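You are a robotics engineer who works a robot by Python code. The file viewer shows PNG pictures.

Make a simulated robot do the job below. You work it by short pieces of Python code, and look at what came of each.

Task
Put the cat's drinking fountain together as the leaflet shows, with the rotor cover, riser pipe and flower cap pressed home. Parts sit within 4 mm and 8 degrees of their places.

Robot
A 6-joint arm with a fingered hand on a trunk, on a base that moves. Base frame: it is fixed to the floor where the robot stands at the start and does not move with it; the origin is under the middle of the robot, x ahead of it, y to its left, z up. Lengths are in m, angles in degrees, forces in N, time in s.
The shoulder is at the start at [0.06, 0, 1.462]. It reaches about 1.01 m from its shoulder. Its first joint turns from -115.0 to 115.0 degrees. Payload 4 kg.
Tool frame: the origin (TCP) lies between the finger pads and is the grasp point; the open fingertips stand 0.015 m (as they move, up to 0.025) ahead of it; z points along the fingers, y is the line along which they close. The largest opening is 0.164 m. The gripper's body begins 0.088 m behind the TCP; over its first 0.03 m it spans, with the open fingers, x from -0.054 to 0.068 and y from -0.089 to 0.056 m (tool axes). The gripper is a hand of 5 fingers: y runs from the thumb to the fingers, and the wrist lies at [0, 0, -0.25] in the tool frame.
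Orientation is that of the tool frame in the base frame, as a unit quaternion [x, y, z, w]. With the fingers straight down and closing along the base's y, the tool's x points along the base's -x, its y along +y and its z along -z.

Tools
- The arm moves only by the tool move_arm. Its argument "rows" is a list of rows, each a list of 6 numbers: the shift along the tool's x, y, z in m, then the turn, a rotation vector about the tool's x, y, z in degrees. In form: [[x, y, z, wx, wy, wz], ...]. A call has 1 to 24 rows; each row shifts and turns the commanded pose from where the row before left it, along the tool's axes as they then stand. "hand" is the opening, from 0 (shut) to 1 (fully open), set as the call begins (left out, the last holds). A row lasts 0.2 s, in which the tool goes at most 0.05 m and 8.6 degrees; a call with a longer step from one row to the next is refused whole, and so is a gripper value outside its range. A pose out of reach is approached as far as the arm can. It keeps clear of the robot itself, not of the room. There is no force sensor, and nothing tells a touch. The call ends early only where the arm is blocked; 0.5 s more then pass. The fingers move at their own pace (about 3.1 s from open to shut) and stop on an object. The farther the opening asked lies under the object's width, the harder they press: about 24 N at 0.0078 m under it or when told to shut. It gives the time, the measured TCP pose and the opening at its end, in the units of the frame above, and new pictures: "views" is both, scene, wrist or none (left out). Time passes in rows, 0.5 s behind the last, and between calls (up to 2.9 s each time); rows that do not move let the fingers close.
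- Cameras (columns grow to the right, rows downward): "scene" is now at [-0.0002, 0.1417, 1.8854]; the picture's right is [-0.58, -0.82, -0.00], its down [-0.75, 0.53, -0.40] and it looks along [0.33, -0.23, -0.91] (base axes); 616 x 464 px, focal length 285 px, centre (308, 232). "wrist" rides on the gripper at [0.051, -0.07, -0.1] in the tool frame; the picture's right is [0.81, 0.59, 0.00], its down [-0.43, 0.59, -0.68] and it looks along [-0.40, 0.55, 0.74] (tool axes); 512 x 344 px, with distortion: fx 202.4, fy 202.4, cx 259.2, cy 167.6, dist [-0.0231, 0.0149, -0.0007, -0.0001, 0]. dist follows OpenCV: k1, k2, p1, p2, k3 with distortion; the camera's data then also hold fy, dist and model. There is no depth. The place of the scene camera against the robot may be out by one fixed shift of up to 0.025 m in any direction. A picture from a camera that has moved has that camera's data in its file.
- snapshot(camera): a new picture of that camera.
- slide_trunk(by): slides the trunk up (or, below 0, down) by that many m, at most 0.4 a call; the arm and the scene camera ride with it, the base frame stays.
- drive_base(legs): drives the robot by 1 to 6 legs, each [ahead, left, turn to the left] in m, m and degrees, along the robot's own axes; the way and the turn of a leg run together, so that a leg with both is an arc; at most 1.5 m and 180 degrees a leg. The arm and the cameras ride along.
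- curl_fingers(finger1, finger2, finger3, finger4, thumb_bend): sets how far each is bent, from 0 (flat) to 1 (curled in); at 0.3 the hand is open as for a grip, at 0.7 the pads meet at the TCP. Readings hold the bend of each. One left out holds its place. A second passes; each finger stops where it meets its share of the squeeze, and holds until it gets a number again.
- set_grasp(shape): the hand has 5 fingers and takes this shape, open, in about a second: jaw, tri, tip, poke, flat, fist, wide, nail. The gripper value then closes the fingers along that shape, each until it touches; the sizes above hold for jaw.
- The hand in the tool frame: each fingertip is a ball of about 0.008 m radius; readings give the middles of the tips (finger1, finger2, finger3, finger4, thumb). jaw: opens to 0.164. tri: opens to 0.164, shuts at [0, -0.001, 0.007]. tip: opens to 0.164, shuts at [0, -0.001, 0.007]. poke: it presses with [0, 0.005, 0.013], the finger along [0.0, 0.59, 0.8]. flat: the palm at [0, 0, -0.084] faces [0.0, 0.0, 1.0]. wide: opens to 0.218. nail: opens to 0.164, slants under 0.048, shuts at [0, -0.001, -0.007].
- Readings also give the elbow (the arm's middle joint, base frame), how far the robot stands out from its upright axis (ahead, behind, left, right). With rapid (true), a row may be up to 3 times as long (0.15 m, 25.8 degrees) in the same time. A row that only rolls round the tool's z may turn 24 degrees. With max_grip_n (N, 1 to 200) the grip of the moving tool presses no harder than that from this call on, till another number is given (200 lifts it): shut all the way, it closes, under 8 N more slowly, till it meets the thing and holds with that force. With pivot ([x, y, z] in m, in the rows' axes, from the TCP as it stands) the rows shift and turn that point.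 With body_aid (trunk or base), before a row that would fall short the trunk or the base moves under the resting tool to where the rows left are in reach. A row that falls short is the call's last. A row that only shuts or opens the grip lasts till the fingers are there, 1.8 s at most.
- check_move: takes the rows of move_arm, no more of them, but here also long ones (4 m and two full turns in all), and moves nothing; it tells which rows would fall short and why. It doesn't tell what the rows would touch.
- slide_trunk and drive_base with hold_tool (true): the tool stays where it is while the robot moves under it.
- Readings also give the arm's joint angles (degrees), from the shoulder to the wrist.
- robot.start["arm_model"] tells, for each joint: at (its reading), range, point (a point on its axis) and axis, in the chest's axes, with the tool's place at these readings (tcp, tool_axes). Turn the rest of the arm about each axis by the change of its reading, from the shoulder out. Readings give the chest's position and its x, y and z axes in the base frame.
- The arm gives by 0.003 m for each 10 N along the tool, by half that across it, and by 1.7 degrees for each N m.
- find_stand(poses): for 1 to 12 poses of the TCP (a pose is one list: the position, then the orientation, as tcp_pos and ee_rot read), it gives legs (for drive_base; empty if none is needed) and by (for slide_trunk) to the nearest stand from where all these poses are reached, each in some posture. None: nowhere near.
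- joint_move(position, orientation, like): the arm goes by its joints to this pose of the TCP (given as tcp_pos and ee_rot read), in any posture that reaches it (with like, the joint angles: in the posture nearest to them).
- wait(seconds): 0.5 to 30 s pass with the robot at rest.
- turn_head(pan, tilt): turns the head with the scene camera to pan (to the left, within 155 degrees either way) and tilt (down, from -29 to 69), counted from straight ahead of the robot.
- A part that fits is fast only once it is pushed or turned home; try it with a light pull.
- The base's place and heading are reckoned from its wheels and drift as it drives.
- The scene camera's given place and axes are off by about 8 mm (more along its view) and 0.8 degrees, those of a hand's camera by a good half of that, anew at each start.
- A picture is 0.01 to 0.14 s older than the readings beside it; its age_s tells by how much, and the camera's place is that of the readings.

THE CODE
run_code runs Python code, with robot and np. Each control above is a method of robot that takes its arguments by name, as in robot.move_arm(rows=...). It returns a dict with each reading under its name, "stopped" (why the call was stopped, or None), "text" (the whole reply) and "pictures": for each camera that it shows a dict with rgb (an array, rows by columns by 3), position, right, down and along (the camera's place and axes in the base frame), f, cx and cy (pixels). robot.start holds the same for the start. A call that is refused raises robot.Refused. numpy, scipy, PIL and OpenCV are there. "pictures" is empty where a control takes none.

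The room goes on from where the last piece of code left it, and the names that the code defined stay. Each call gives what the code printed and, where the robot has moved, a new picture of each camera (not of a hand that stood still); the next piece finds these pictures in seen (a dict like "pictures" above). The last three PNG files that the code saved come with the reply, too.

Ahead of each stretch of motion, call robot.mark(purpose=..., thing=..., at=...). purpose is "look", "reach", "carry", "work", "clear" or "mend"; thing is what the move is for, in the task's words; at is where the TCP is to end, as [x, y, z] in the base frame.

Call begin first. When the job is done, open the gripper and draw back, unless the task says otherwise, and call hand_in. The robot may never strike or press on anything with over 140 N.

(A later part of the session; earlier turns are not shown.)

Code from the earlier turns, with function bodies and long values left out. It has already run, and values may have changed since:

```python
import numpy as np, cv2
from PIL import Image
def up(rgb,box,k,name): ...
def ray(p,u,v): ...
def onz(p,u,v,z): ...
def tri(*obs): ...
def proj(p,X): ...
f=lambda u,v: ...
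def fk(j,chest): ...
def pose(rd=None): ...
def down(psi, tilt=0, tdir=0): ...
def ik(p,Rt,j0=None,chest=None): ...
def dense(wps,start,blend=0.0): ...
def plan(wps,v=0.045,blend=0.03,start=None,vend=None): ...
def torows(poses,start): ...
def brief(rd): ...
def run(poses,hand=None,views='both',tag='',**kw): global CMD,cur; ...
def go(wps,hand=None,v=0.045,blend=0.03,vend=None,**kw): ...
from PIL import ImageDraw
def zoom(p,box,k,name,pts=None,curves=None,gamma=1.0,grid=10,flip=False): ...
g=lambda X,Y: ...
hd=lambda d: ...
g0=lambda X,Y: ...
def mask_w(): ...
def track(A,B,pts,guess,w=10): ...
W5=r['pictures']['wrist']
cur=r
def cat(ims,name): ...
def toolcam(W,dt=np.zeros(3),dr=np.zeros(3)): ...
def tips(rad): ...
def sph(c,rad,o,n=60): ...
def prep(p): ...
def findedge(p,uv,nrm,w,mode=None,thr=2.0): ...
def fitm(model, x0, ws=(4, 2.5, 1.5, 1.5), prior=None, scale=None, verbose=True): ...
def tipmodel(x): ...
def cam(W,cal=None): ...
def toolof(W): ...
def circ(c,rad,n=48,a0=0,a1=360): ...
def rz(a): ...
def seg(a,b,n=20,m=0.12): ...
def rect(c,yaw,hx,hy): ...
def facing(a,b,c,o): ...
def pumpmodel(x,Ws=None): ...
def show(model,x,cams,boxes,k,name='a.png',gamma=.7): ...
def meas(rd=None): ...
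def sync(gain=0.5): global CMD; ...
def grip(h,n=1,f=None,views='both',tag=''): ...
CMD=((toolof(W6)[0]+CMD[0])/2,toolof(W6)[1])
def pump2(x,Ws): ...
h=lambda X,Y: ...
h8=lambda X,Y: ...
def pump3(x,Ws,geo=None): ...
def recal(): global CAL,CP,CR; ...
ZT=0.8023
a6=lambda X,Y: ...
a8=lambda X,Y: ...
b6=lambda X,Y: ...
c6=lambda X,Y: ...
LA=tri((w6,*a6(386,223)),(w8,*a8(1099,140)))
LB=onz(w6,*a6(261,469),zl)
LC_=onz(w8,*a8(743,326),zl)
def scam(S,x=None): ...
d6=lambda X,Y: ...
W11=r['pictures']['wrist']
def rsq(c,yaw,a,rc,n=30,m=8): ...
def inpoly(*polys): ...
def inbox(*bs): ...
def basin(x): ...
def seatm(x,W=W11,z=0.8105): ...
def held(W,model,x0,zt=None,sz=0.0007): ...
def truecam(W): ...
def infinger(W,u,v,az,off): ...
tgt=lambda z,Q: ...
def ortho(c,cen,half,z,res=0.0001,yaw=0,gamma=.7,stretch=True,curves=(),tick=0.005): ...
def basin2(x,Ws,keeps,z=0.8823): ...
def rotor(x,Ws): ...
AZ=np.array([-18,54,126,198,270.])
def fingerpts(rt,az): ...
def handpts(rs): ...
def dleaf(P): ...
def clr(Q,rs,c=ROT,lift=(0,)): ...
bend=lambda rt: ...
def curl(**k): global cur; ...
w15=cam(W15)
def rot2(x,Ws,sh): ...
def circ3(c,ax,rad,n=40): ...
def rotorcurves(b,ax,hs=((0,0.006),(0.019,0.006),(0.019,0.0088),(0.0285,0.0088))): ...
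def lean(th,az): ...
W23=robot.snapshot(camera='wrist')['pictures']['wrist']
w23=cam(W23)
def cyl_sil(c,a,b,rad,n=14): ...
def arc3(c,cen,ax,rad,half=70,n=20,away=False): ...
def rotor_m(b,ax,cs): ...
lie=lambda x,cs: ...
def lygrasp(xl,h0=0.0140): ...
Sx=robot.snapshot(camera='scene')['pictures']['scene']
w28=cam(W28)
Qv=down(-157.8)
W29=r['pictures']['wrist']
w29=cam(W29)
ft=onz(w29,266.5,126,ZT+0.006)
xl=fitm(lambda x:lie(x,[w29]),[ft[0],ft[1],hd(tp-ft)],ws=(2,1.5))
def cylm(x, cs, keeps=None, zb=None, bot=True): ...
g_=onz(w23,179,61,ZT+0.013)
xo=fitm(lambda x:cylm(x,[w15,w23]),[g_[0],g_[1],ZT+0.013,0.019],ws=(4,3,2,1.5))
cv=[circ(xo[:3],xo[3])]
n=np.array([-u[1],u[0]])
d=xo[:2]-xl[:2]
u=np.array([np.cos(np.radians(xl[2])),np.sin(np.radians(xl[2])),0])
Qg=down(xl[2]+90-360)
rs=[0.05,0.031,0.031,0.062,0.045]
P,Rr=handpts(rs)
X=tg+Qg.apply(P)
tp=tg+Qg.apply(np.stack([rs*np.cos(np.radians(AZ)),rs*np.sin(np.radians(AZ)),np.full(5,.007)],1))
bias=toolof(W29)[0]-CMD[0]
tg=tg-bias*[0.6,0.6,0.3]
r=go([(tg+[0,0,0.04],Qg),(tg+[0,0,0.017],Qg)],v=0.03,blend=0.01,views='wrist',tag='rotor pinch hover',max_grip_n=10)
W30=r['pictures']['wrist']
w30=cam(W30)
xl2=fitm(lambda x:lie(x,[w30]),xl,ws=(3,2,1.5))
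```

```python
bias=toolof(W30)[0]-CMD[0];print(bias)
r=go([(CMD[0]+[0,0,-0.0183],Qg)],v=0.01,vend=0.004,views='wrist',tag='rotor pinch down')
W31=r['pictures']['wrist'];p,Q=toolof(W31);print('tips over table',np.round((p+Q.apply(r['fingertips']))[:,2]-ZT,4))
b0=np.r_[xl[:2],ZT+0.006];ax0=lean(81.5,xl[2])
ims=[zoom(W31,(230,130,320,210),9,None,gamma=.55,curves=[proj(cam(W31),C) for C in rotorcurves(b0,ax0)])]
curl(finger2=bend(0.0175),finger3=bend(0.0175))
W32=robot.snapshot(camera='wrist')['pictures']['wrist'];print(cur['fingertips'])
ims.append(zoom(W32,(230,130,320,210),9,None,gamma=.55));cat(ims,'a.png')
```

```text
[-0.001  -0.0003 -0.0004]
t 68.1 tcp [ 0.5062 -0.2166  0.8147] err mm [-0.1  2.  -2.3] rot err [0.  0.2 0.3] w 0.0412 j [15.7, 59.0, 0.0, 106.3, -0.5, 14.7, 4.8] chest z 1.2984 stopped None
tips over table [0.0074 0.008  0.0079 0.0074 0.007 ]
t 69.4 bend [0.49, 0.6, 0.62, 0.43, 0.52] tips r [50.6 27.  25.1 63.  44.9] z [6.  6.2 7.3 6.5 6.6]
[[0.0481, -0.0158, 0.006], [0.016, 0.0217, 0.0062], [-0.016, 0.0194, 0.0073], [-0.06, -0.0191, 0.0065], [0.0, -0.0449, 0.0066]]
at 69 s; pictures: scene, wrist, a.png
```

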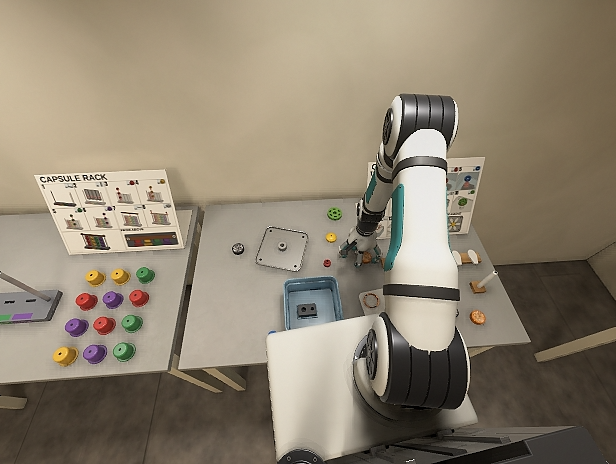

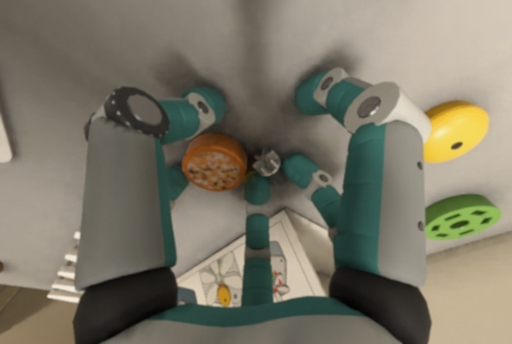

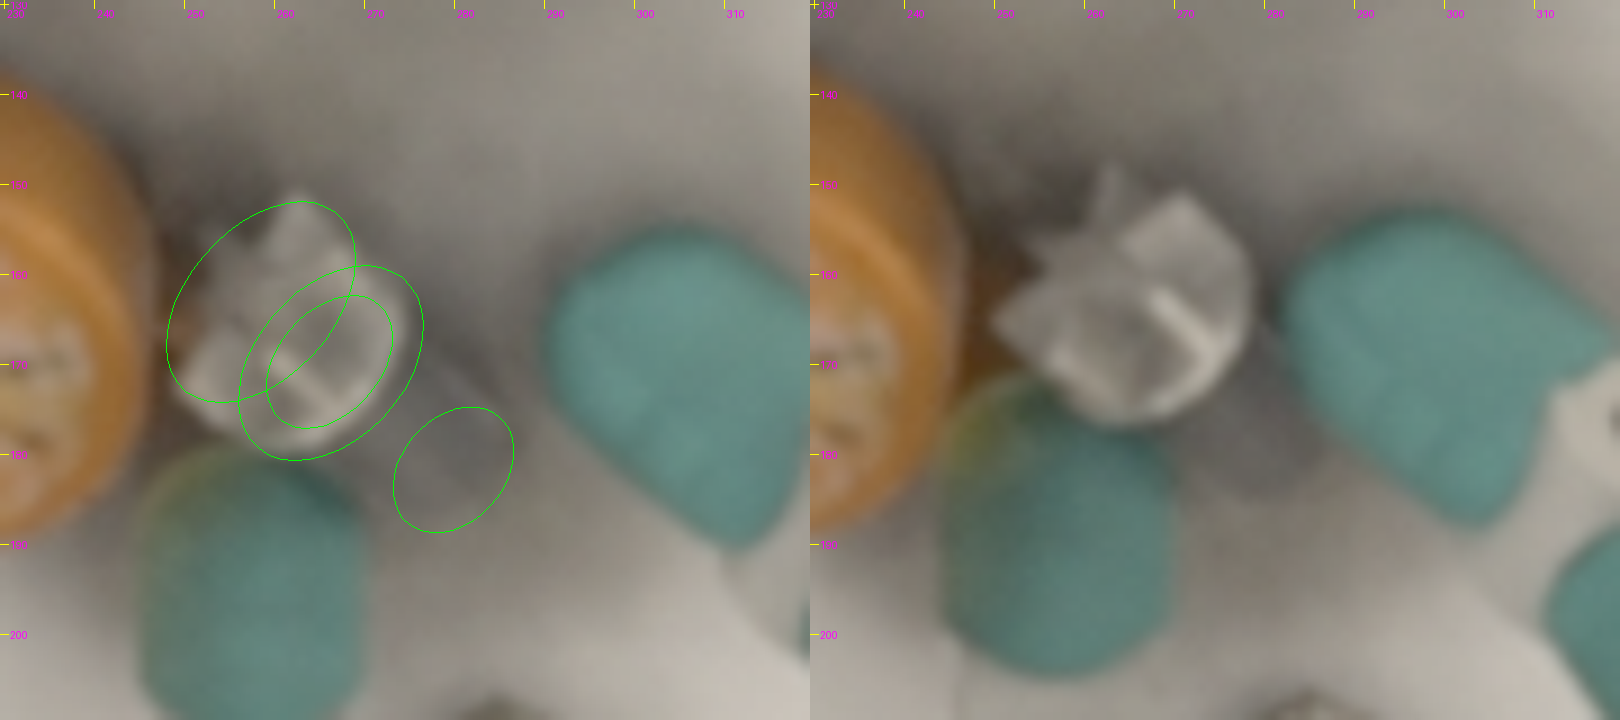

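```python
r=run([CMD]*2,views='wrist',tag='rotor pinch wait');print(r['bend'],r['fingertips'])
W33=r['pictures']['wrist']
cat([zoom(W32,(230,130,320,210),9,None,gamma=.55),zoom(W33,(230,130,320,210),9,None,gamma=.55)],'a.png')
```

```text
t 70.4 tcp [ 0.507  -0.2171  0.8168] err mm [ 0.7  1.5 -0.2] rot err [-0.1  0.1  0.3] w 0.0412 j [15.7, 58.8, 0.0, 106.4, -0.5, 14.7, 4.8] chest z 1.2984 stopped None
[0.49, 0.61, 0.66, 0.43, 0.52] [[0.0481, -0.0158, 0.006], [0.0151, 0.0217, 0.0074], [-0.0092, 0.013, 0.0053], [-0.06, -0.0191, 0.0065], [0.0, -0.0449, 0.0066]]
at 70 s; pictures: scene, wrist, a.png
```

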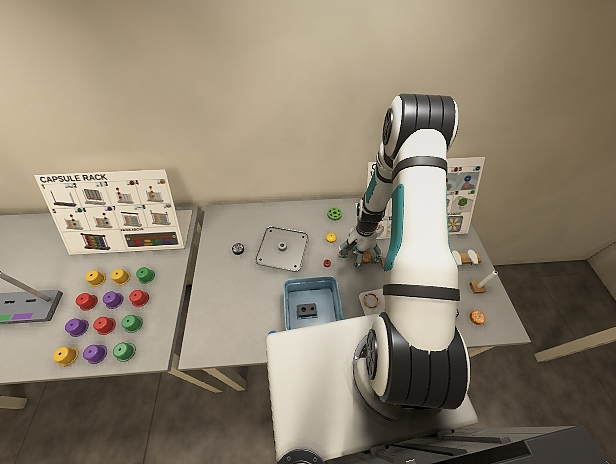

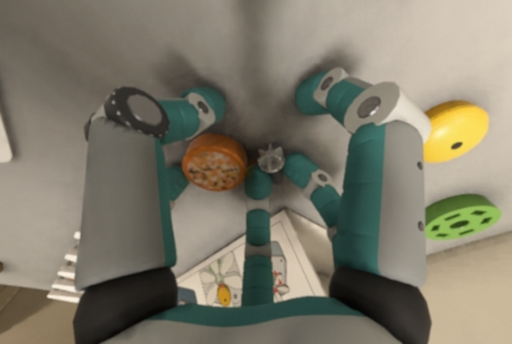

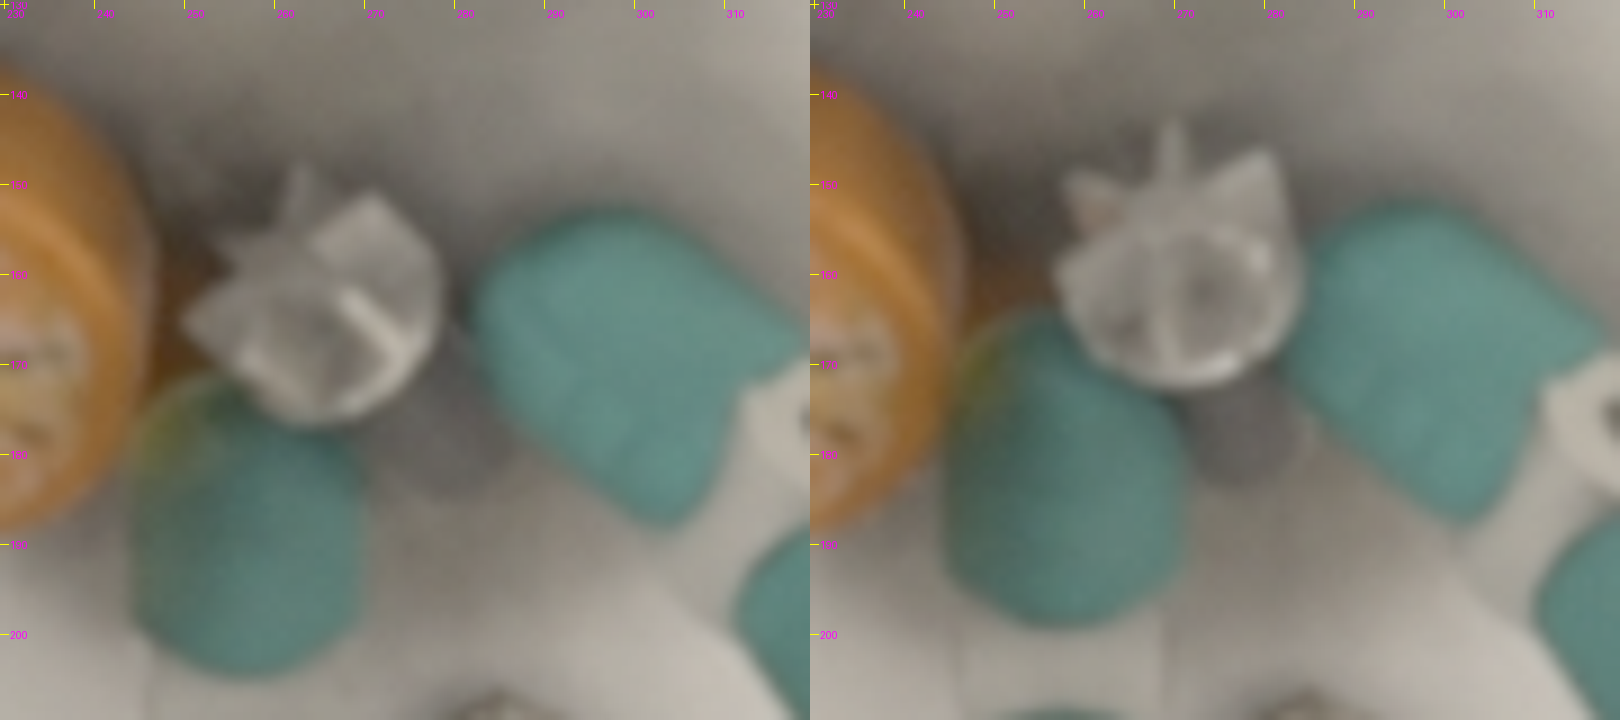

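```python
r=run([(CMD[0]+[0,0,z],Qg) for z in(0.003,0.009,0.018,0.028,0.034)],views='wrist',tag='rotor pinch lift');W34=r['pictures']['wrist'];print(r['bend'],r['fingertips'])
cat([zoom(W33,(240,130,310,200),12,None,gamma=.55),zoom(W34,(240,130,310,200),12,None,gamma=.55)],'a.png')
```

```text
t 71.9 tcp [ 0.506  -0.2178  0.851 ] err mm [-0.3  0.8 -0. ] rot err [0.  0.2 0.3] w 0.0412 j [15.8, 53.7, 0.0, 109.5, -0.4, 16.9, 4.7] chest z 1.2983 stopped None
[0.49, 0.61, 0.64, 0.43, 0.52] [[0.0481, -0.0158, 0.006], [0.0139, 0.0191, 0.0095], [-0.0107, 0.0161, 0.0074], [-0.06, -0.0191, 0.0065], [0.0, -0.0449, 0.0066]]
at 72 s; pictures: scene, wrist, a.png
```

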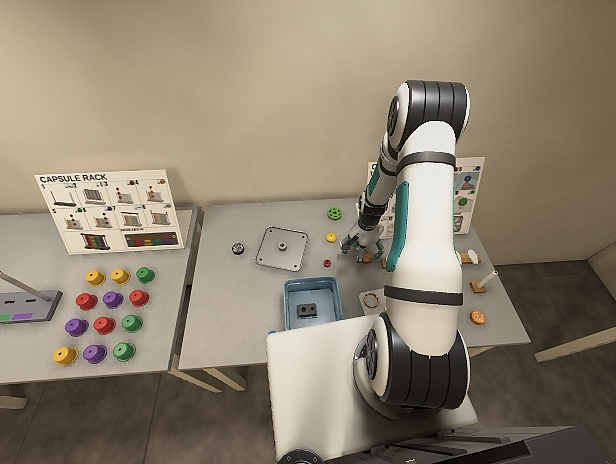

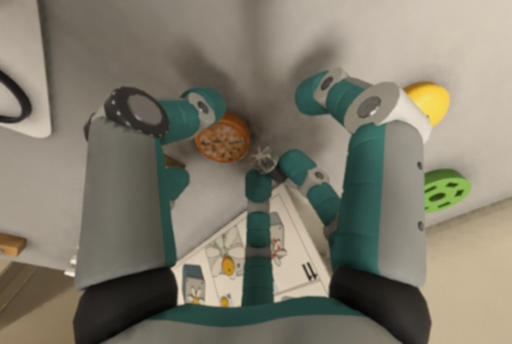

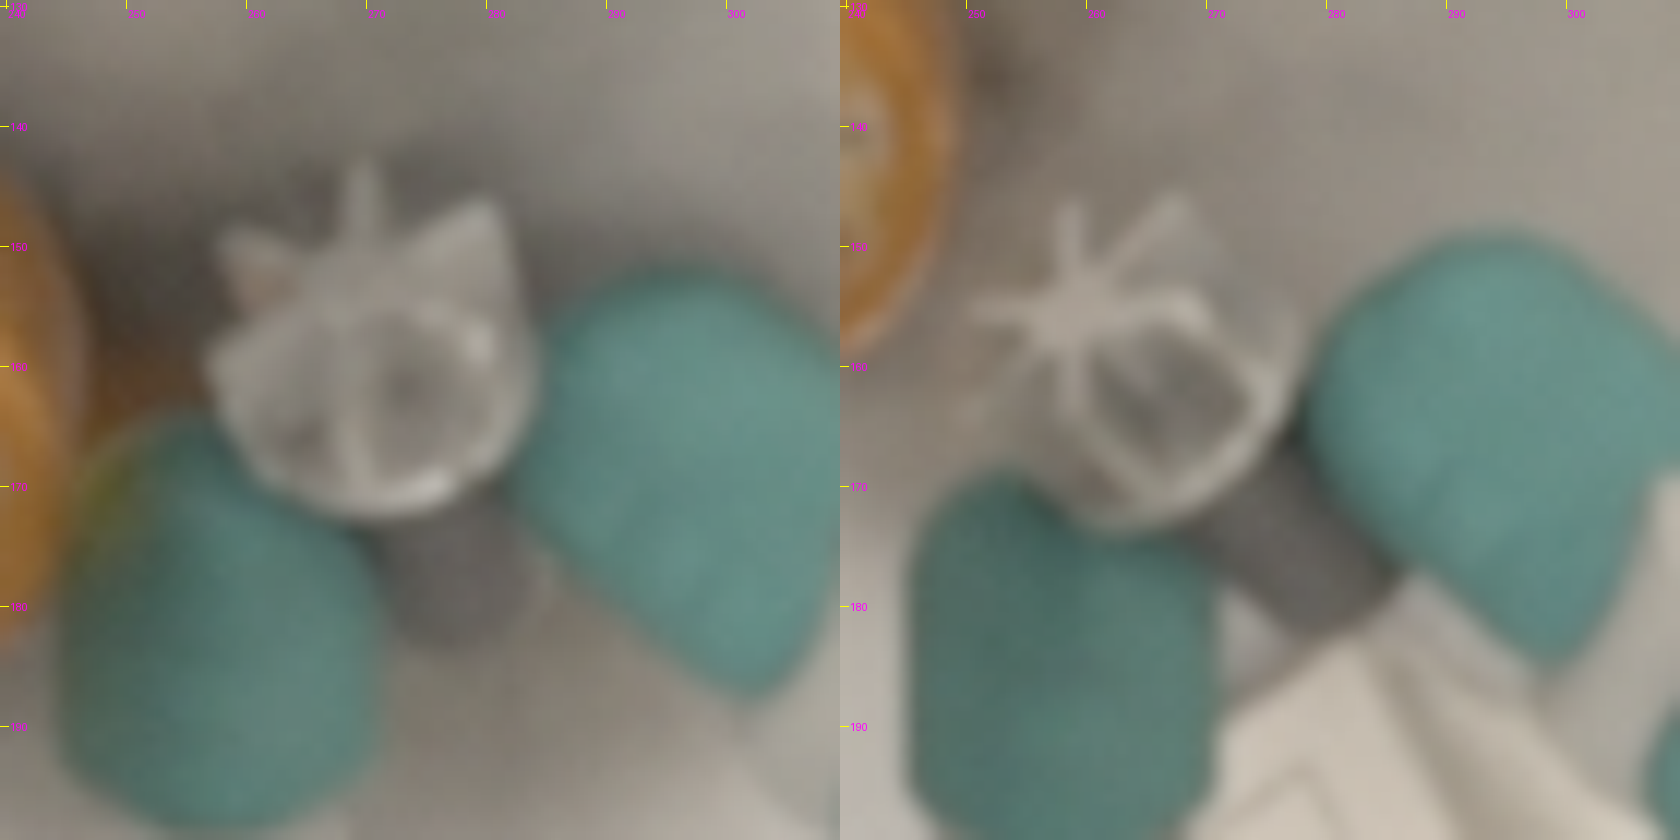

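```python
def rotor_in_hand(W,star,mid,x0):
    c=truecam(W)
    def un(x): return np.array([x[3],-1,x[4]])/np.linalg.norm([x[3],-1,x[4]])
    def pr(x):
        ax=un(x);b=x[:3];d=mid-b;d=d-ax*(d@ax)
        return np.r_[(proj(c,b+0.0285*ax)[0]-star)*5,d/0.001*2]
    kk=[None,None,inbox((272,176,287,190)),None]
    def mod(x):
        m=rotor_m(x[:3],un(x),[c]);return [(a,b,c_,k) for (a,b,c_,_),k in zip(m,kk)]
    x=fitm(mod,x0,ws=(2.5,2,1.5),prior=pr);return x[:3],un(x)
mid=np.mean(np.array(r['fingertips'])[1:3],0)
c=truecam(W34);o_,d_=ray(c,258.8,155.5)
for L in(0.130,0.134,0.138): 
    t=o_+d_*L;ax=(t-mid)/np.linalg.norm(t-mid);print(t,np.linalg.norm(t-mid),ax,proj(c,t-0.0285*ax))
b_h,ax_h=rotor_in_hand(W34,np.array([258.8,155.5]),mid,[0.001,0.030,0.011,0.0,-0.2]);print(b_h,ax_h,'pinch at',(mid-b_h)@ax_h,'angle to tool',np.degrees(np.arccos(-ax_h[2])))
zoom(W34,(240,130,310,200),12,'a.png',gamma=.55,curves=[proj(c,C) for C in rotorcurves(b_h,ax_h)])
g1=onz(cam(W5),216.5,166.5,ZT+0.013);g2=onz(cam(W11),510,155,ZT+0.013);g3=onz(scam(Sx),238,248,ZT+0.012);print(g1,g2,g3)
```

```text
[ 0.0049 -0.0045  0.0005] 0.023720741100275188 [ 0.1371 -0.932  -0.3357] [[275.4283 172.0545]]
[ 0.0034 -0.0025  0.0036] 0.020735445550887716 [ 0.0856 -0.9686 -0.2336] [[277.5964 174.2133]]
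[ 0.0019 -0.0005  0.0067] 0.018145077735886774 [ 0.0165 -0.9953 -0.095 ] [[280.1802 176.786 ]]
fit [ 0.0014  0.0281  0.0094  0.0191 -0.0912] n 69 med res px 0.2
[0.0014 0.0281 0.0094] [ 0.019  -0.9957 -0.0908] pinch at 0.010531946666359255 angle to tool 84.79178520868321
[0.6033 0.2274 0.8153] [0.5904 0.207  0.8153] [0.6013 0.2235 0.8143]
at 72 s; pictures: a.png
```

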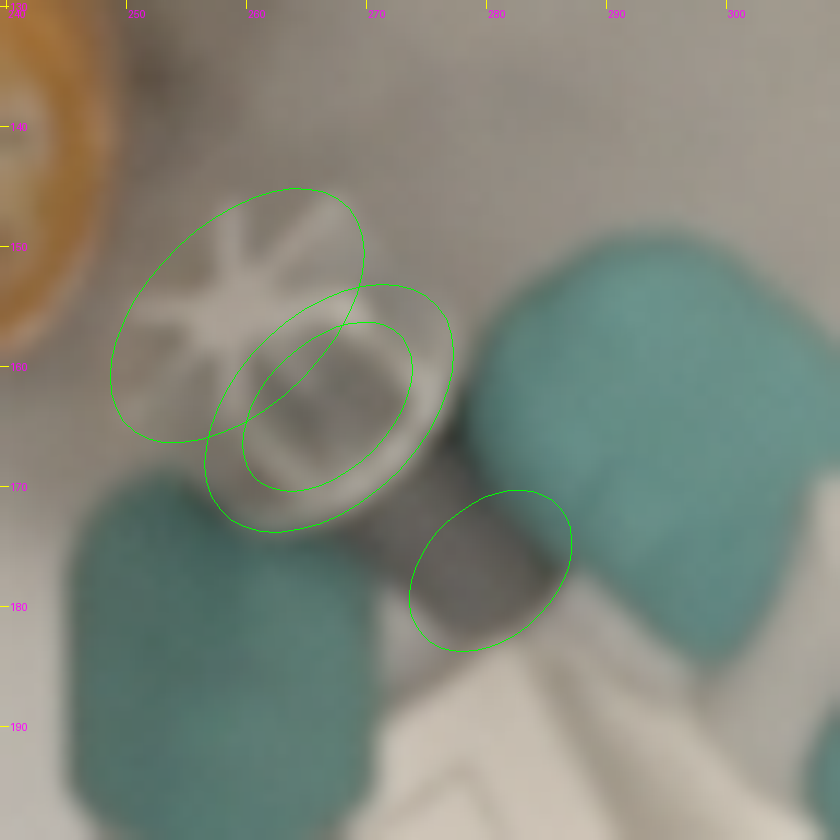

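```python
POD1=np.array([0.603,0.2265,ZT+0.0125]);HD=5
Qst=down(90+HD,74,HD);fw=np.array([np.cos(np.radians(HD)),np.sin(np.radians(HD)),0])
print('rotor axis',Qst.apply(ax_h))
tg=POD1-fw*0.009+[0,0,0.0012]-Qst.apply(b_h)
P,Rr=handpts([0.05,0.0235,0.0195,0.063,0.045]);X=tg+Qst.apply(P);print('tcp',tg,'lowest over table',(X[:,2]-Rr).min()-ZT)
wps=[([0.51,-0.20,0.92],down(-100)),([0.54,-0.03,0.97],down(-10,5,0)),([0.58,0.16,0.95],down(70,45,HD)),(tg+[0,0,0.075],Qst),(tg+[0,0,0.03],Qst)]
sync(0.4);pl=plan(wps,v=0.042,blend=0.04);print(len(pl))
j=np.array(cur['joint angles'])
for i,(p_,Q_) in enumerate(pl):
    j,e_=ik(p_,Q_,j)
    if i%3==0 or i==len(pl)-1: print(i,p_,j,e_)
print(ik(tg,Qst,j))
```

```text
rotor axis [ 0.1881 -0.0026  0.9821]
tcp [0.5926 0.227  0.8456] lowest over table 0.000393593987731089
34
0 [ 0.5072 -0.2128  0.8709] [ 15.3  50.5   0.  111.3  -0.1  18.2   2. ] 0.0
3 [ 0.5145 -0.1743  0.9276] [ 10.3  41.8   0.  115.6  -1.   21.9 -13.1] 0.0
6 [ 0.5216 -0.134   0.9394] [  4.9  39.8   0.  116.9  -2.1  21.4 -28. ] 0.0
9 [ 0.5288 -0.0936  0.9513] [ -0.2  38.    0.  117.4  -2.6  21.3 -43.8] 0.0
12 [ 0.5359 -0.0533  0.9631] [ -5.   36.7   0.  117.2  -2.2  21.8 -60.8] 0.0
15 [ 0.5443 -0.0098  0.9679] [-11.7  36.    0.  118.  -13.3  18.  -64.1] 0.0
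18 [0.554  0.0365 0.963 ] [-20.2  37.1   0.  120.2 -61.   13.1 -27.8] 0.0
21 [0.5637 0.0828 0.9581] [ -27.2   39.9    0.   121.2 -108.1   18.3    6.4] 0.0
24 [0.5735 0.1291 0.9533] [ -32.4   43.8    0.   120.9 -131.1   27.7   14.5] 0.0
27 [0.5825 0.1734 0.9441] [ -37.7   50.7    0.   118.5 -139.8   42.2   10.2] 0.0
30 [0.5896 0.211  0.9276] [ -44.    63.1    0.   111.  -137.9   62.7    1.2] 0.0
33 [0.5926 0.227  0.8756] [ -45.7   76.     0.   100.5 -138.6   71.4   -2.3] 0.0
(array([ -45.7,   80.8,    0. ,   96.1, -138.7,   71.7,   -2.1]), 0.0)
at 72 s; pictures: none, as the robot has not moved
```

```python
pl=plan(wps,v=0.066,blend=0.04,vend=0.012);print(len(pl))
print(robot.check_move(rows=torows(pl,CMD))['text'])
robot.mark(purpose="mend",thing="rotor",at=[float(x) for x in tg])
assert len(pl)<=24
r=run(pl,rapid=True,tag='rotor over pod');W35=r['pictures']['wrist'];print(r['fingertips']);w35=cam(W35)
zoom(W35,(235,130,335,230),10,'a.png',gamma=.6,curves=[proj(truecam(W35),C) for C in rotorcurves(b_h,ax_h)]+[proj(w35,circ(POD1,0.021))])
```

```text
23
every row is in reach
fingertips at the last pose, as now bent (base frame): [[0.607, 0.18, 0.89], [0.598, 0.213, 0.856], [0.594, 0.238, 0.859], [0.6, 0.288, 0.893], [0.612, 0.229, 0.918]]
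t 78.0 tcp [0.5933 0.2278 0.8767] err mm [0.7 0.8 1.1] rot err [ 0.3  0.1 -0. ] w 0.0412 j [-45.4, 75.9, 0.0, 100.5, -139.1, 71.4, -2.0] chest z 1.2992 stopped None
[[0.0481, -0.0158, 0.006], [0.0152, 0.0175, 0.0079], [-0.0111, 0.0179, 0.0073], [-0.06, -0.0191, 0.0065], [-0.0006, -0.044, 0.0075]]
at 78 s; pictures: scene, wrist, a.png
```

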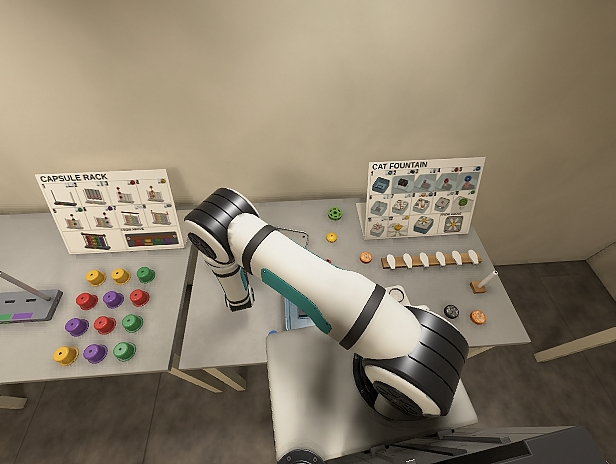

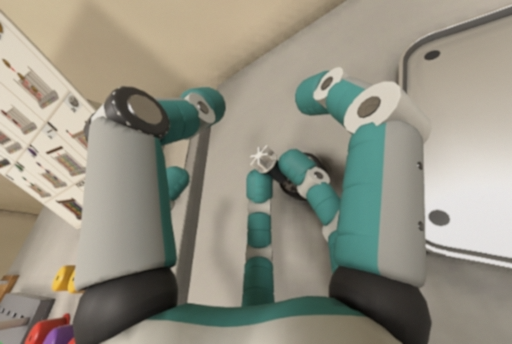

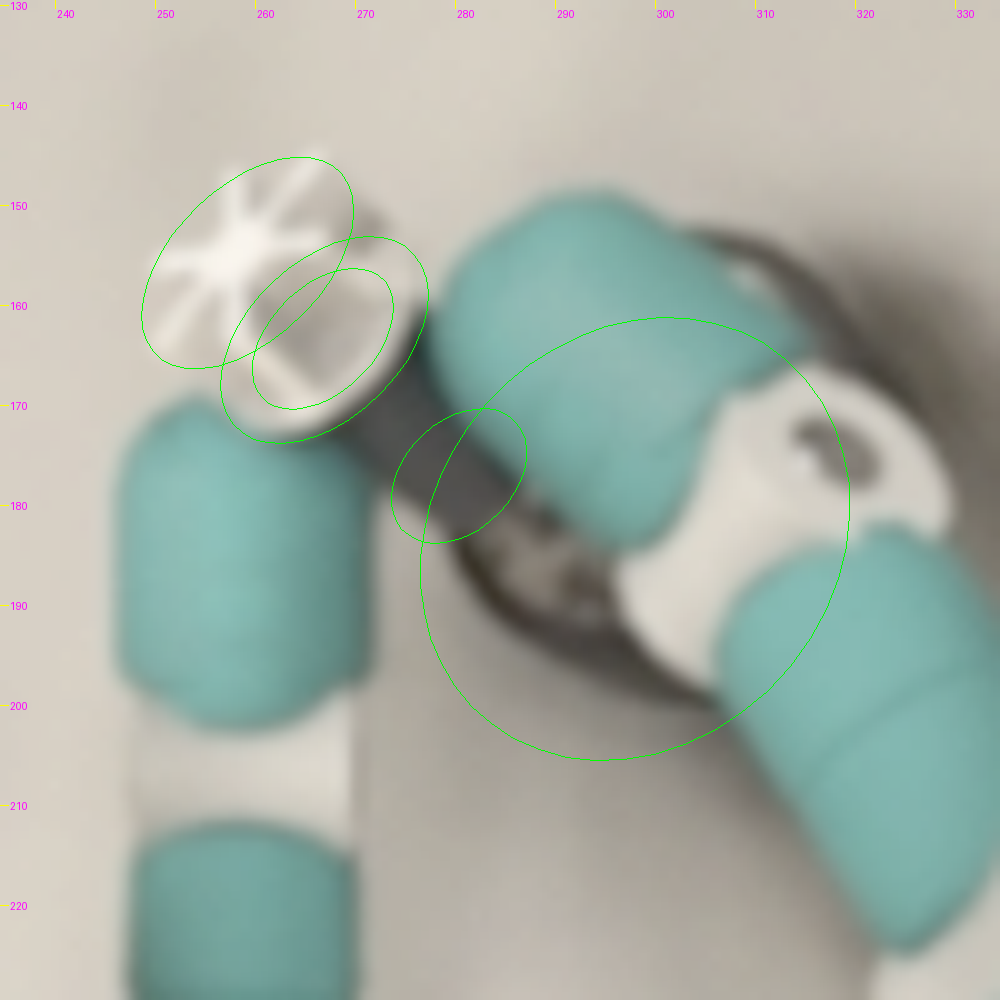

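```python
k=inbox((303,148,314,160),(276,183,289,194))
g_=onz(w35,300,174,ZT+0.0132);print(g_)
xd=fitm(lambda x:[(w35,circ([x[0],x[1],ZT+0.0132],0.0211,120),None,k),(w35,circ([x[0],x[1],ZT],0.0211,120),None,inbox((294,195,305,204)))],g_[:2],ws=(4,3,2,1.5))
xd5=fitm(lambda x:cylm([x[0],x[1],ZT+0.0132,0.0211],[cam(W5)]),[0.6035,0.227],ws=(3,2,1.5))
cat([zoom(W35,(265,140,335,215),10,None,gamma=.6,curves=[proj(w35,circ([xd[0],xd[1],z],0.0211)) for z in(ZT,ZT+0.0132)]),zoom(W30,(185,115,260,185),10,None,gamma=.7)],'a.png')
```

```text
[0.6096 0.2214 0.8155]
fit [0.6112 0.223 ] n 36 med res px 0.22
fit [0.6044 0.2266] n 84 med res px 0.28
at 78 s; pictures: a.png
```

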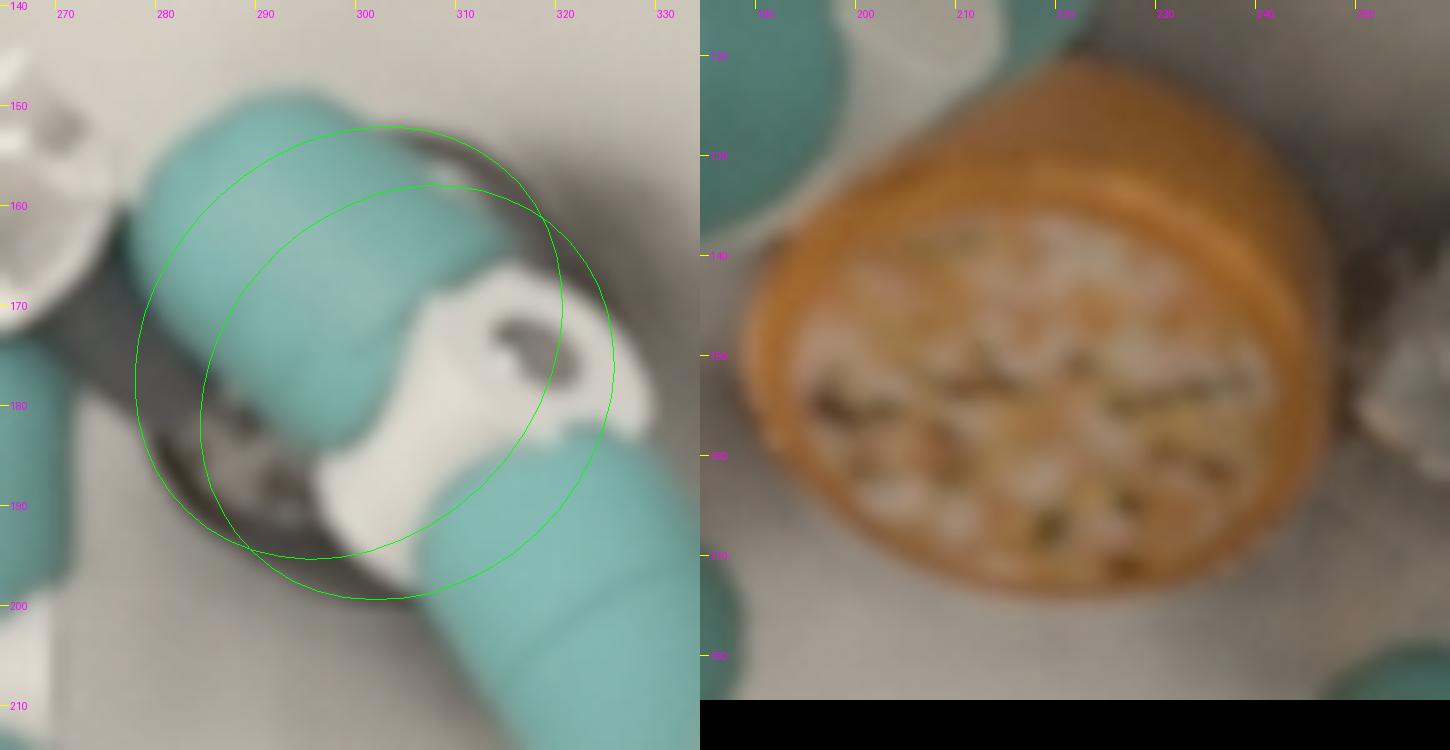

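```python
bias=(toolof(W35)[0]+pose()[0])/2-CMD[0];print(bias)
tg=np.array([0.602,0.223,ZT+0.0140])-Qst.apply(b_h)-bias*0.7
r=go([(tg+[0,0,0.012],Qst),(tg,Qst)],v=0.012,vend=0.002,blend=0.005,views='wrist',tag='rotor on pod');W36=r['pictures']['wrist'];print(r['fingertips']);w36=cam(W36)
p,Q=toolof(W36);print('foot',p+Q.apply(b_h))
zoom(W36,(235,130,335,220),10,'a.png',gamma=.55,curves=[proj(truecam(W36),C) for C in rotorcurves(b_h,ax_h)]+[proj(w36,circ([0.610,0.2237,ZT+0.0132],0.0211))])
```

```text
[0.0013 0.0008 0.0008]
t 79.5 tcp [0.5995 0.2245 0.8463] err mm [-0.2  0.8  1. ] rot err [ 0.3  0.1 -0. ] w 0.0412 j [-44.4, 80.8, 0.0, 95.7, -140.0, 71.4, -2.0] chest z 1.2992 stopped None
[[0.0481, -0.0158, 0.006], [0.0152, 0.0175, 0.0079], [-0.0111, 0.0179, 0.0073], [-0.06, -0.0191, 0.0065], [-0.0006, -0.044, 0.0075]]
foot [0.6012 0.2227 0.8175]
at 80 s; pictures: scene, wrist, a.png
```

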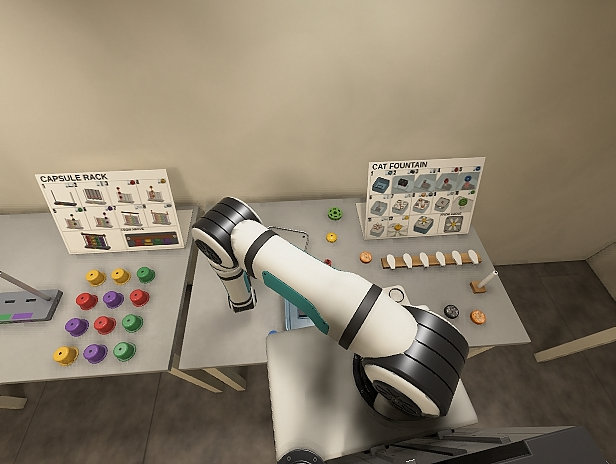

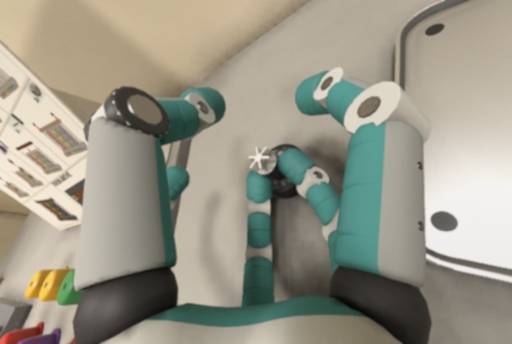

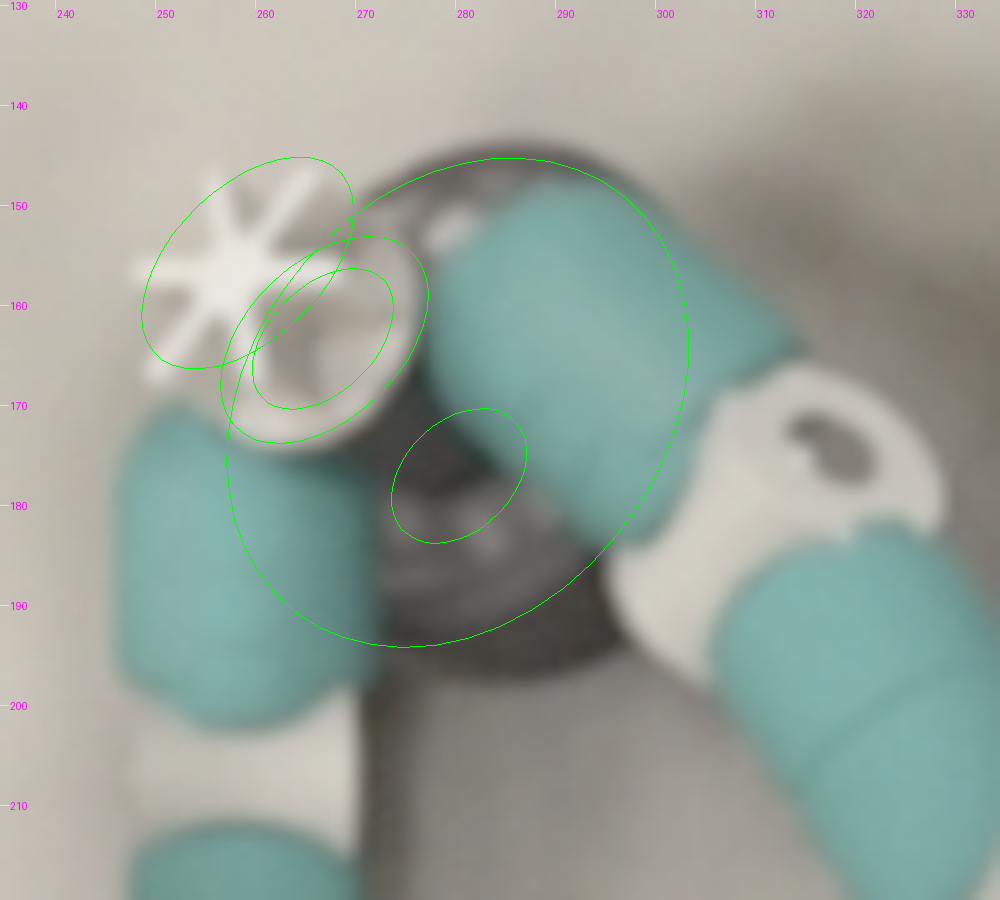

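```python
P0=CMD[0].copy()
r=run([(P0+[0,0,z],Qst) for z in(0,0.001,0.0025,0.0035,0.004)],hand=0.26,views='wrist',tag='rotor released');W37=r['pictures']['wrist'];print(r['fingertips'])
zoom(W37,(225,120,325,210),10,'a.png',gamma=.55)
```

```text
t 81.4 tcp [0.6007 0.225  0.85  ] err mm [1.  1.3 0.7] rot err [ 0.1  0.  -0. ] w 0.0439 j [-44.4, 80.2, 0.0, 96.2, -140.0, 71.3, -2.0] chest z 1.2992 stopped None
[[0.0285, -0.0084, 0.0063], [0.0177, 0.0239, 0.0061], [-0.0177, 0.0239, 0.0062], [-0.0289, -0.0088, 0.0072], [0.0005, -0.0307, 0.0062]]
at 81 s; pictures: scene, wrist, a.png
```

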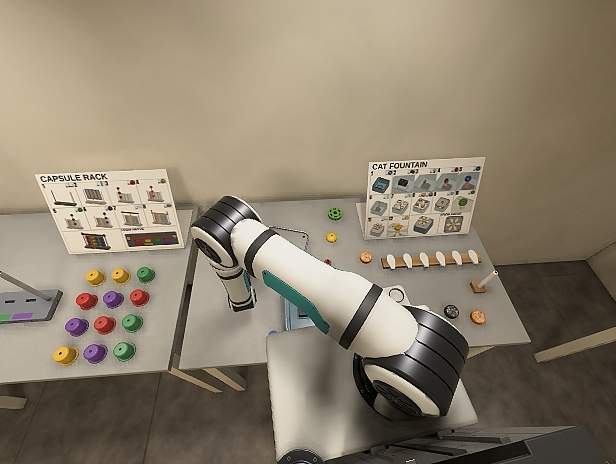

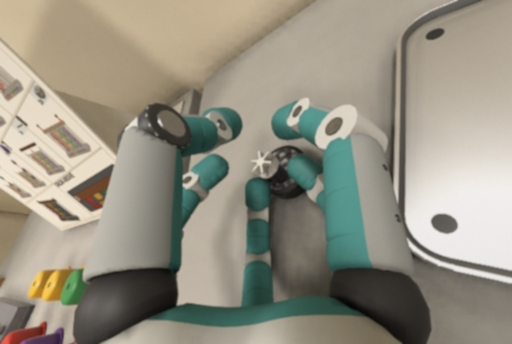

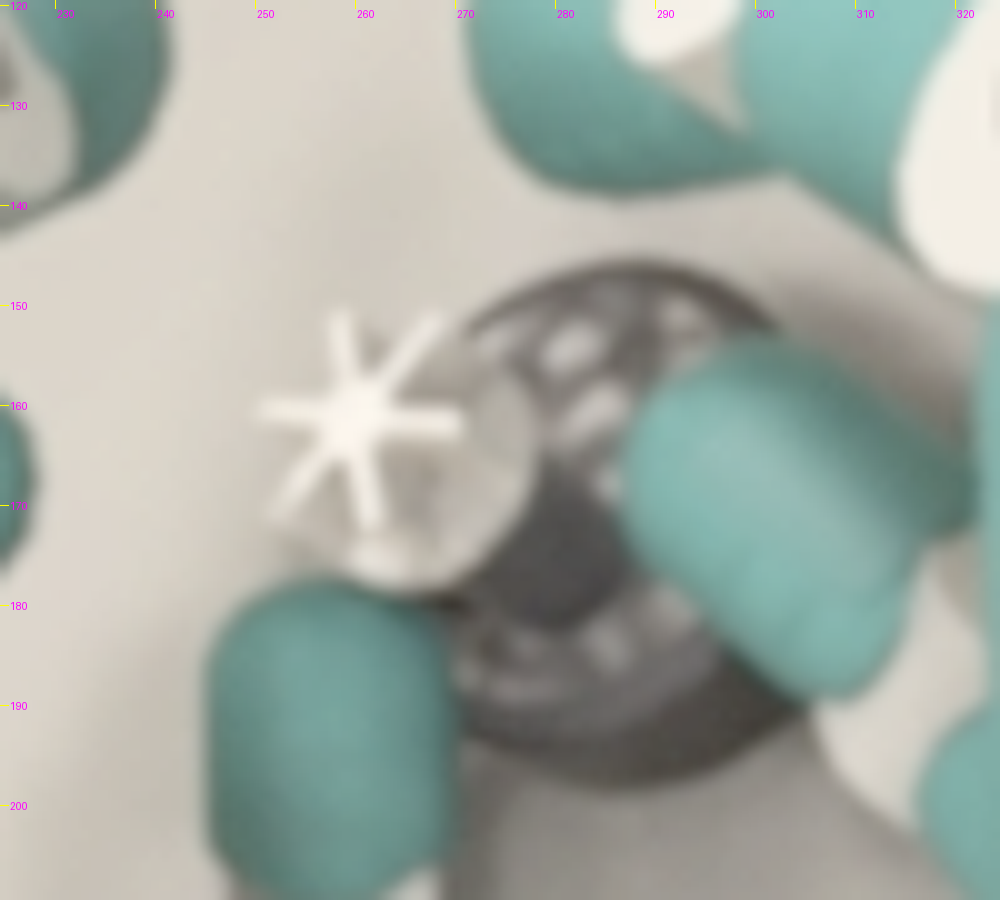

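```python
w37=cam(W37);t37=onz(w37,259.8,161.3,ZT+0.0132+0.0285);print(t37)
P0=CMD[0].copy();Qg=down(-5)
wps=[(P0-fw*0.028+[0,0,0.004],Qst),(P0-fw*0.04+[0,0,0.05],down(90,66,HD)),([0.585,0.225,0.925],down(45,30,HD+10)),([t37[0],t37[1],0.915],Qg)]
pl=plan(wps,v=0.06,blend=0.012,vend=0.015)
pl=[(P0-fw*0.004,Qst),(P0-fw*0.012+[0,0,0.001],Qst)]+plan(wps,v=0.06,blend=0.012,vend=0.015,start=(P0-fw*0.012+[0,0,0.001],Qst));print(len(pl))
j=np.array(cur['joint angles'])
for i,(p_,Q_) in enumerate(pl):
    j,e_=ik(p_,Q_,j);P,Rr=handpts(0.03);X=p_+Q_.apply(P);dd=(np.linalg.norm(X-(t37-[0,0,0.005]),axis=1)-Rr-0.009).min()
    print(i,p_,j,e_,round(dd*1000))
```

```text
[0.6074 0.2267 0.844 ]
17
0 [0.5957 0.2234 0.8493] [ -44.6   80.3    0.    97.  -139.9   71.9   -1.8] 0.0 8
1 [0.5877 0.2227 0.8503] [ -45.3   80.     0.    98.1 -139.3   72.6   -1.2] 0.0 12
2 [0.5682 0.221  0.867 ] [ -46.9   75.5    0.   104.  -137.9   71.1    1.2] 0.0 27
3 [0.5613 0.2205 0.9008] [ -46.6   65.2    0.   111.4 -136.6   61.4    4.8] 0.0 48
4 [0.5655 0.2213 0.9051] [ -45.5   61.1    0.   111.8 -134.3   52.5    8.7] 0.0 49
5 [0.5697 0.2221 0.9094] [ -43.8   57.6    0.   111.7 -132.2   43.6   12.1] 0.0 50
6 [0.5739 0.2229 0.9137] [ -41.7   54.5    0.   111.1 -130.    34.6   14.9] 0.0 53
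7 [0.5781 0.2237 0.918 ] [ -39.3   52.1    0.   109.9 -127.2   25.5   17.2] 0.0 56
8 [0.5823 0.2245 0.9223] [ -36.6   50.4    0.   108.3 -123.2   16.6   18. ] 0.0 60
9 [0.5865 0.2251 0.9243] [ -34.9   50.     0.   105.5 -100.3   10.1    1.6] 0.0 63
10 [0.5904 0.2254 0.9226] [-34.6  51.    0.  101.  -54.8  12.  -35.6] 0.0 62
11 [0.5942 0.2257 0.9209] [-34.   52.5   0.   95.9 -29.4  18.  -52.8] 0.0 61
12 [0.5981 0.226  0.9191] [-33.1  54.5   0.   90.6 -16.4  25.  -57.9] 0.0 60
13 [0.602  0.2263 0.9174] [-31.9  56.9   0.   85.   -8.1  32.3 -58.2] 0.0 59
14 [0.6048 0.2265 0.9162] [-31.   58.8   0.   80.8  -3.6  37.6 -56.9] 0.0 59
15 [0.6064 0.2266 0.9154] [-30.3  60.1   0.   78.3  -1.2  40.6 -55.8] 0.0 58
16 [0.6074 0.2267 0.915 ] [-30.   60.8   0.   76.8   0.   42.3 -55.1] 0.0 58
at 81 s; pictures: none, as the robot has not moved
```

```python
robot.mark(purpose="reach",thing="rotor",at=[0.607,0.227,0.844])
r=run(pl,rapid=True,views='wrist',tag='rotor regrasp hover');W38=r['pictures']['wrist'];w38=cam(W38)
cur=robot.set_grasp(shape='tri');print(cur['text'])
W39=robot.snapshot(camera='wrist')['pictures']['wrist'];w39=cam(W39)
zoom(W39,(215,60,305,150),10,'a.png',gamma=.7,pts=proj(w39,[t37]))
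```

```text
t 85.8 tcp [0.6089 0.2276 0.9162] err mm [1.5 0.9 1.2] rot err [0.  0.1 0.2] w 0.0435 j [-30.1, 60.9, 0.0, 76.1, 0.3, 43.0, -55.3] chest z 1.2992 stopped None
time: 86.7
tcp_pos: [0.6088, 0.2275, 0.9162]
ee_rot: [0.042, 0.999, 0.0, -0.001]
width: 0.1545
shape: tri
bend: [0.13, 0.33, 0.32, 0.13, 0.32]
fingertips: [[0.1055, -0.0336, -0.0034], [0.0503, 0.0682, 0.0097], [-0.0517, 0.0699, 0.0083], [-0.1048, -0.0335, -0.0046], [0.0003, -0.0882, 0.0075]]
joint angles: [-30.1, 60.8, 0.0, 76.2, 0.2, 43.0, -55.4]
elbow: [0.3428, 0.071, 1.438]
trunk travel left (down, up): [-0.828, 0.162]
robot x, y, heading: [0.0003, -0.0929, 0.1]
stands out: [0.723, 0.308, 0.404, 0.308]
chest position: [0.0025, -0.0888, 1.2992]
chest axes: [[1.0, -0.0012, -0.0019], [0.0012, 1.0, -0.0022], [0.0019, 0.0021, 1.0]]
head pan, tilt: [-10.0, 55.1]
at 87 s; pictures: scene, wrist, a.png
```

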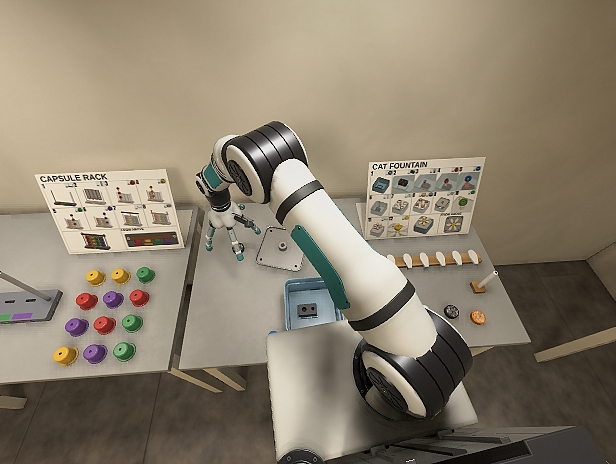

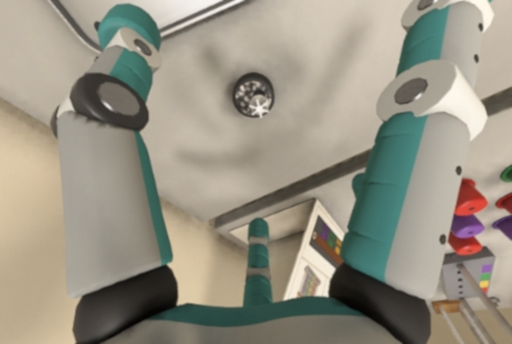

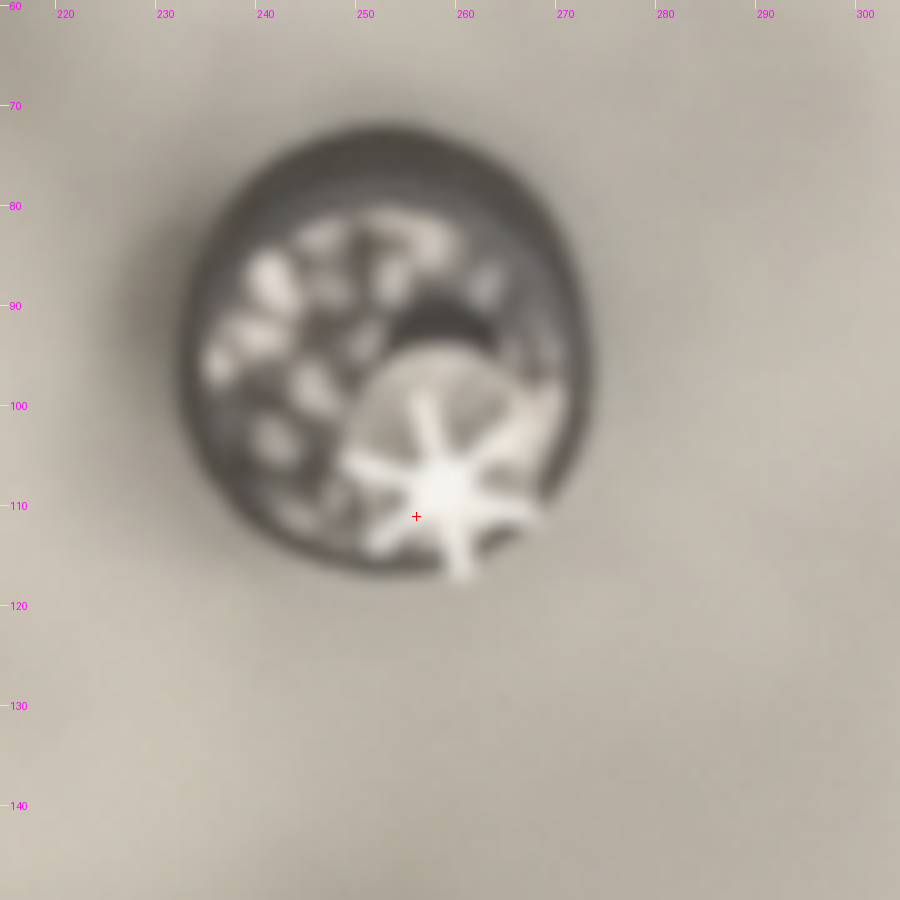

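```python
def blob(W,uv,rad,dark=True,it=4):
    g=prep(W).mean(2);u,v=uv
    for _ in range(it):
        x0,x1,y0,y1=int(u-rad-1),int(u+rad+2),int(v-rad-1),int(v+rad+2)
        if x0<0 or y0<0 or x1>g.shape[1] or y1>g.shape[0]: return None
        Y,X=np.mgrid[y0:y1,x0:x1];d=np.hypot(X-u,Y-v);a=g[y0:y1,x0:x1]*(1 if dark else -1)
        bg=np.median(a[(d>rad-1)&(d<rad+1)]);mn=a[d<rad].min();w=np.clip((bg-a)/(bg-mn+1e-6)-0.35,0,0.4)*(d<rad)
        if w.sum()==0 or bg-mn<12: return None
        u,v=(w*X).sum()/w.sum(),(w*Y).sum()/w.sum()
    return np.array([u,v])
PT={'cap':np.array([0.5974,-0.1328,0.8151]),'lidA':LA[0],'lidB':LB,'lidC':LC_,'lidD':LB+LC_-LA[0]}
WS={k:v for k,v in globals().items() if k[0]=='W' and k[1:].isdigit() and int(k[1:])>=6}
OBS=[];tiles=[]
use={'cap':(6,15,16,19,20,24,25,27,30,31,11,14),'lidA':(6,8,11,12,14,35,36,37),'lidB':(6,11,12,14,35,36,37),'lidC':(8,),'lidD':(8,)}
for n,ids in use.items():
    for i in ids:
        W=WS['W%d'%i];c=cam(W);uv=proj(c,PT[n])[0];dist=np.linalg.norm(PT[n]-c['position']);rad=max(4,(0.0065 if n!='cap' else 0.0045)*202/dist*1.25)
        b=blob(W,uv,rad+2);b=None if b is None else blob(W,b,rad)
        if b is None: print('miss',n,i);continue
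        OBS.append((n,i,b));t=zoom(W,(b[0]-15,b[1]-15,b[0]+15,b[1]+15),5,None,pts=[b],grid=0);ImageDraw.Draw(t).text((2,2),n+' %d'%i,fill=(0,0,255));tiles.append(t)
im=Image.new('RGB',(1500,150*((len(tiles)+9)//10)))
for k_,t in enumerate(tiles): im.paste(t,(150*(k_%10),150*(k_//10)))
im.save('a.png')
```

```text
at 87 s; pictures: a.png
```

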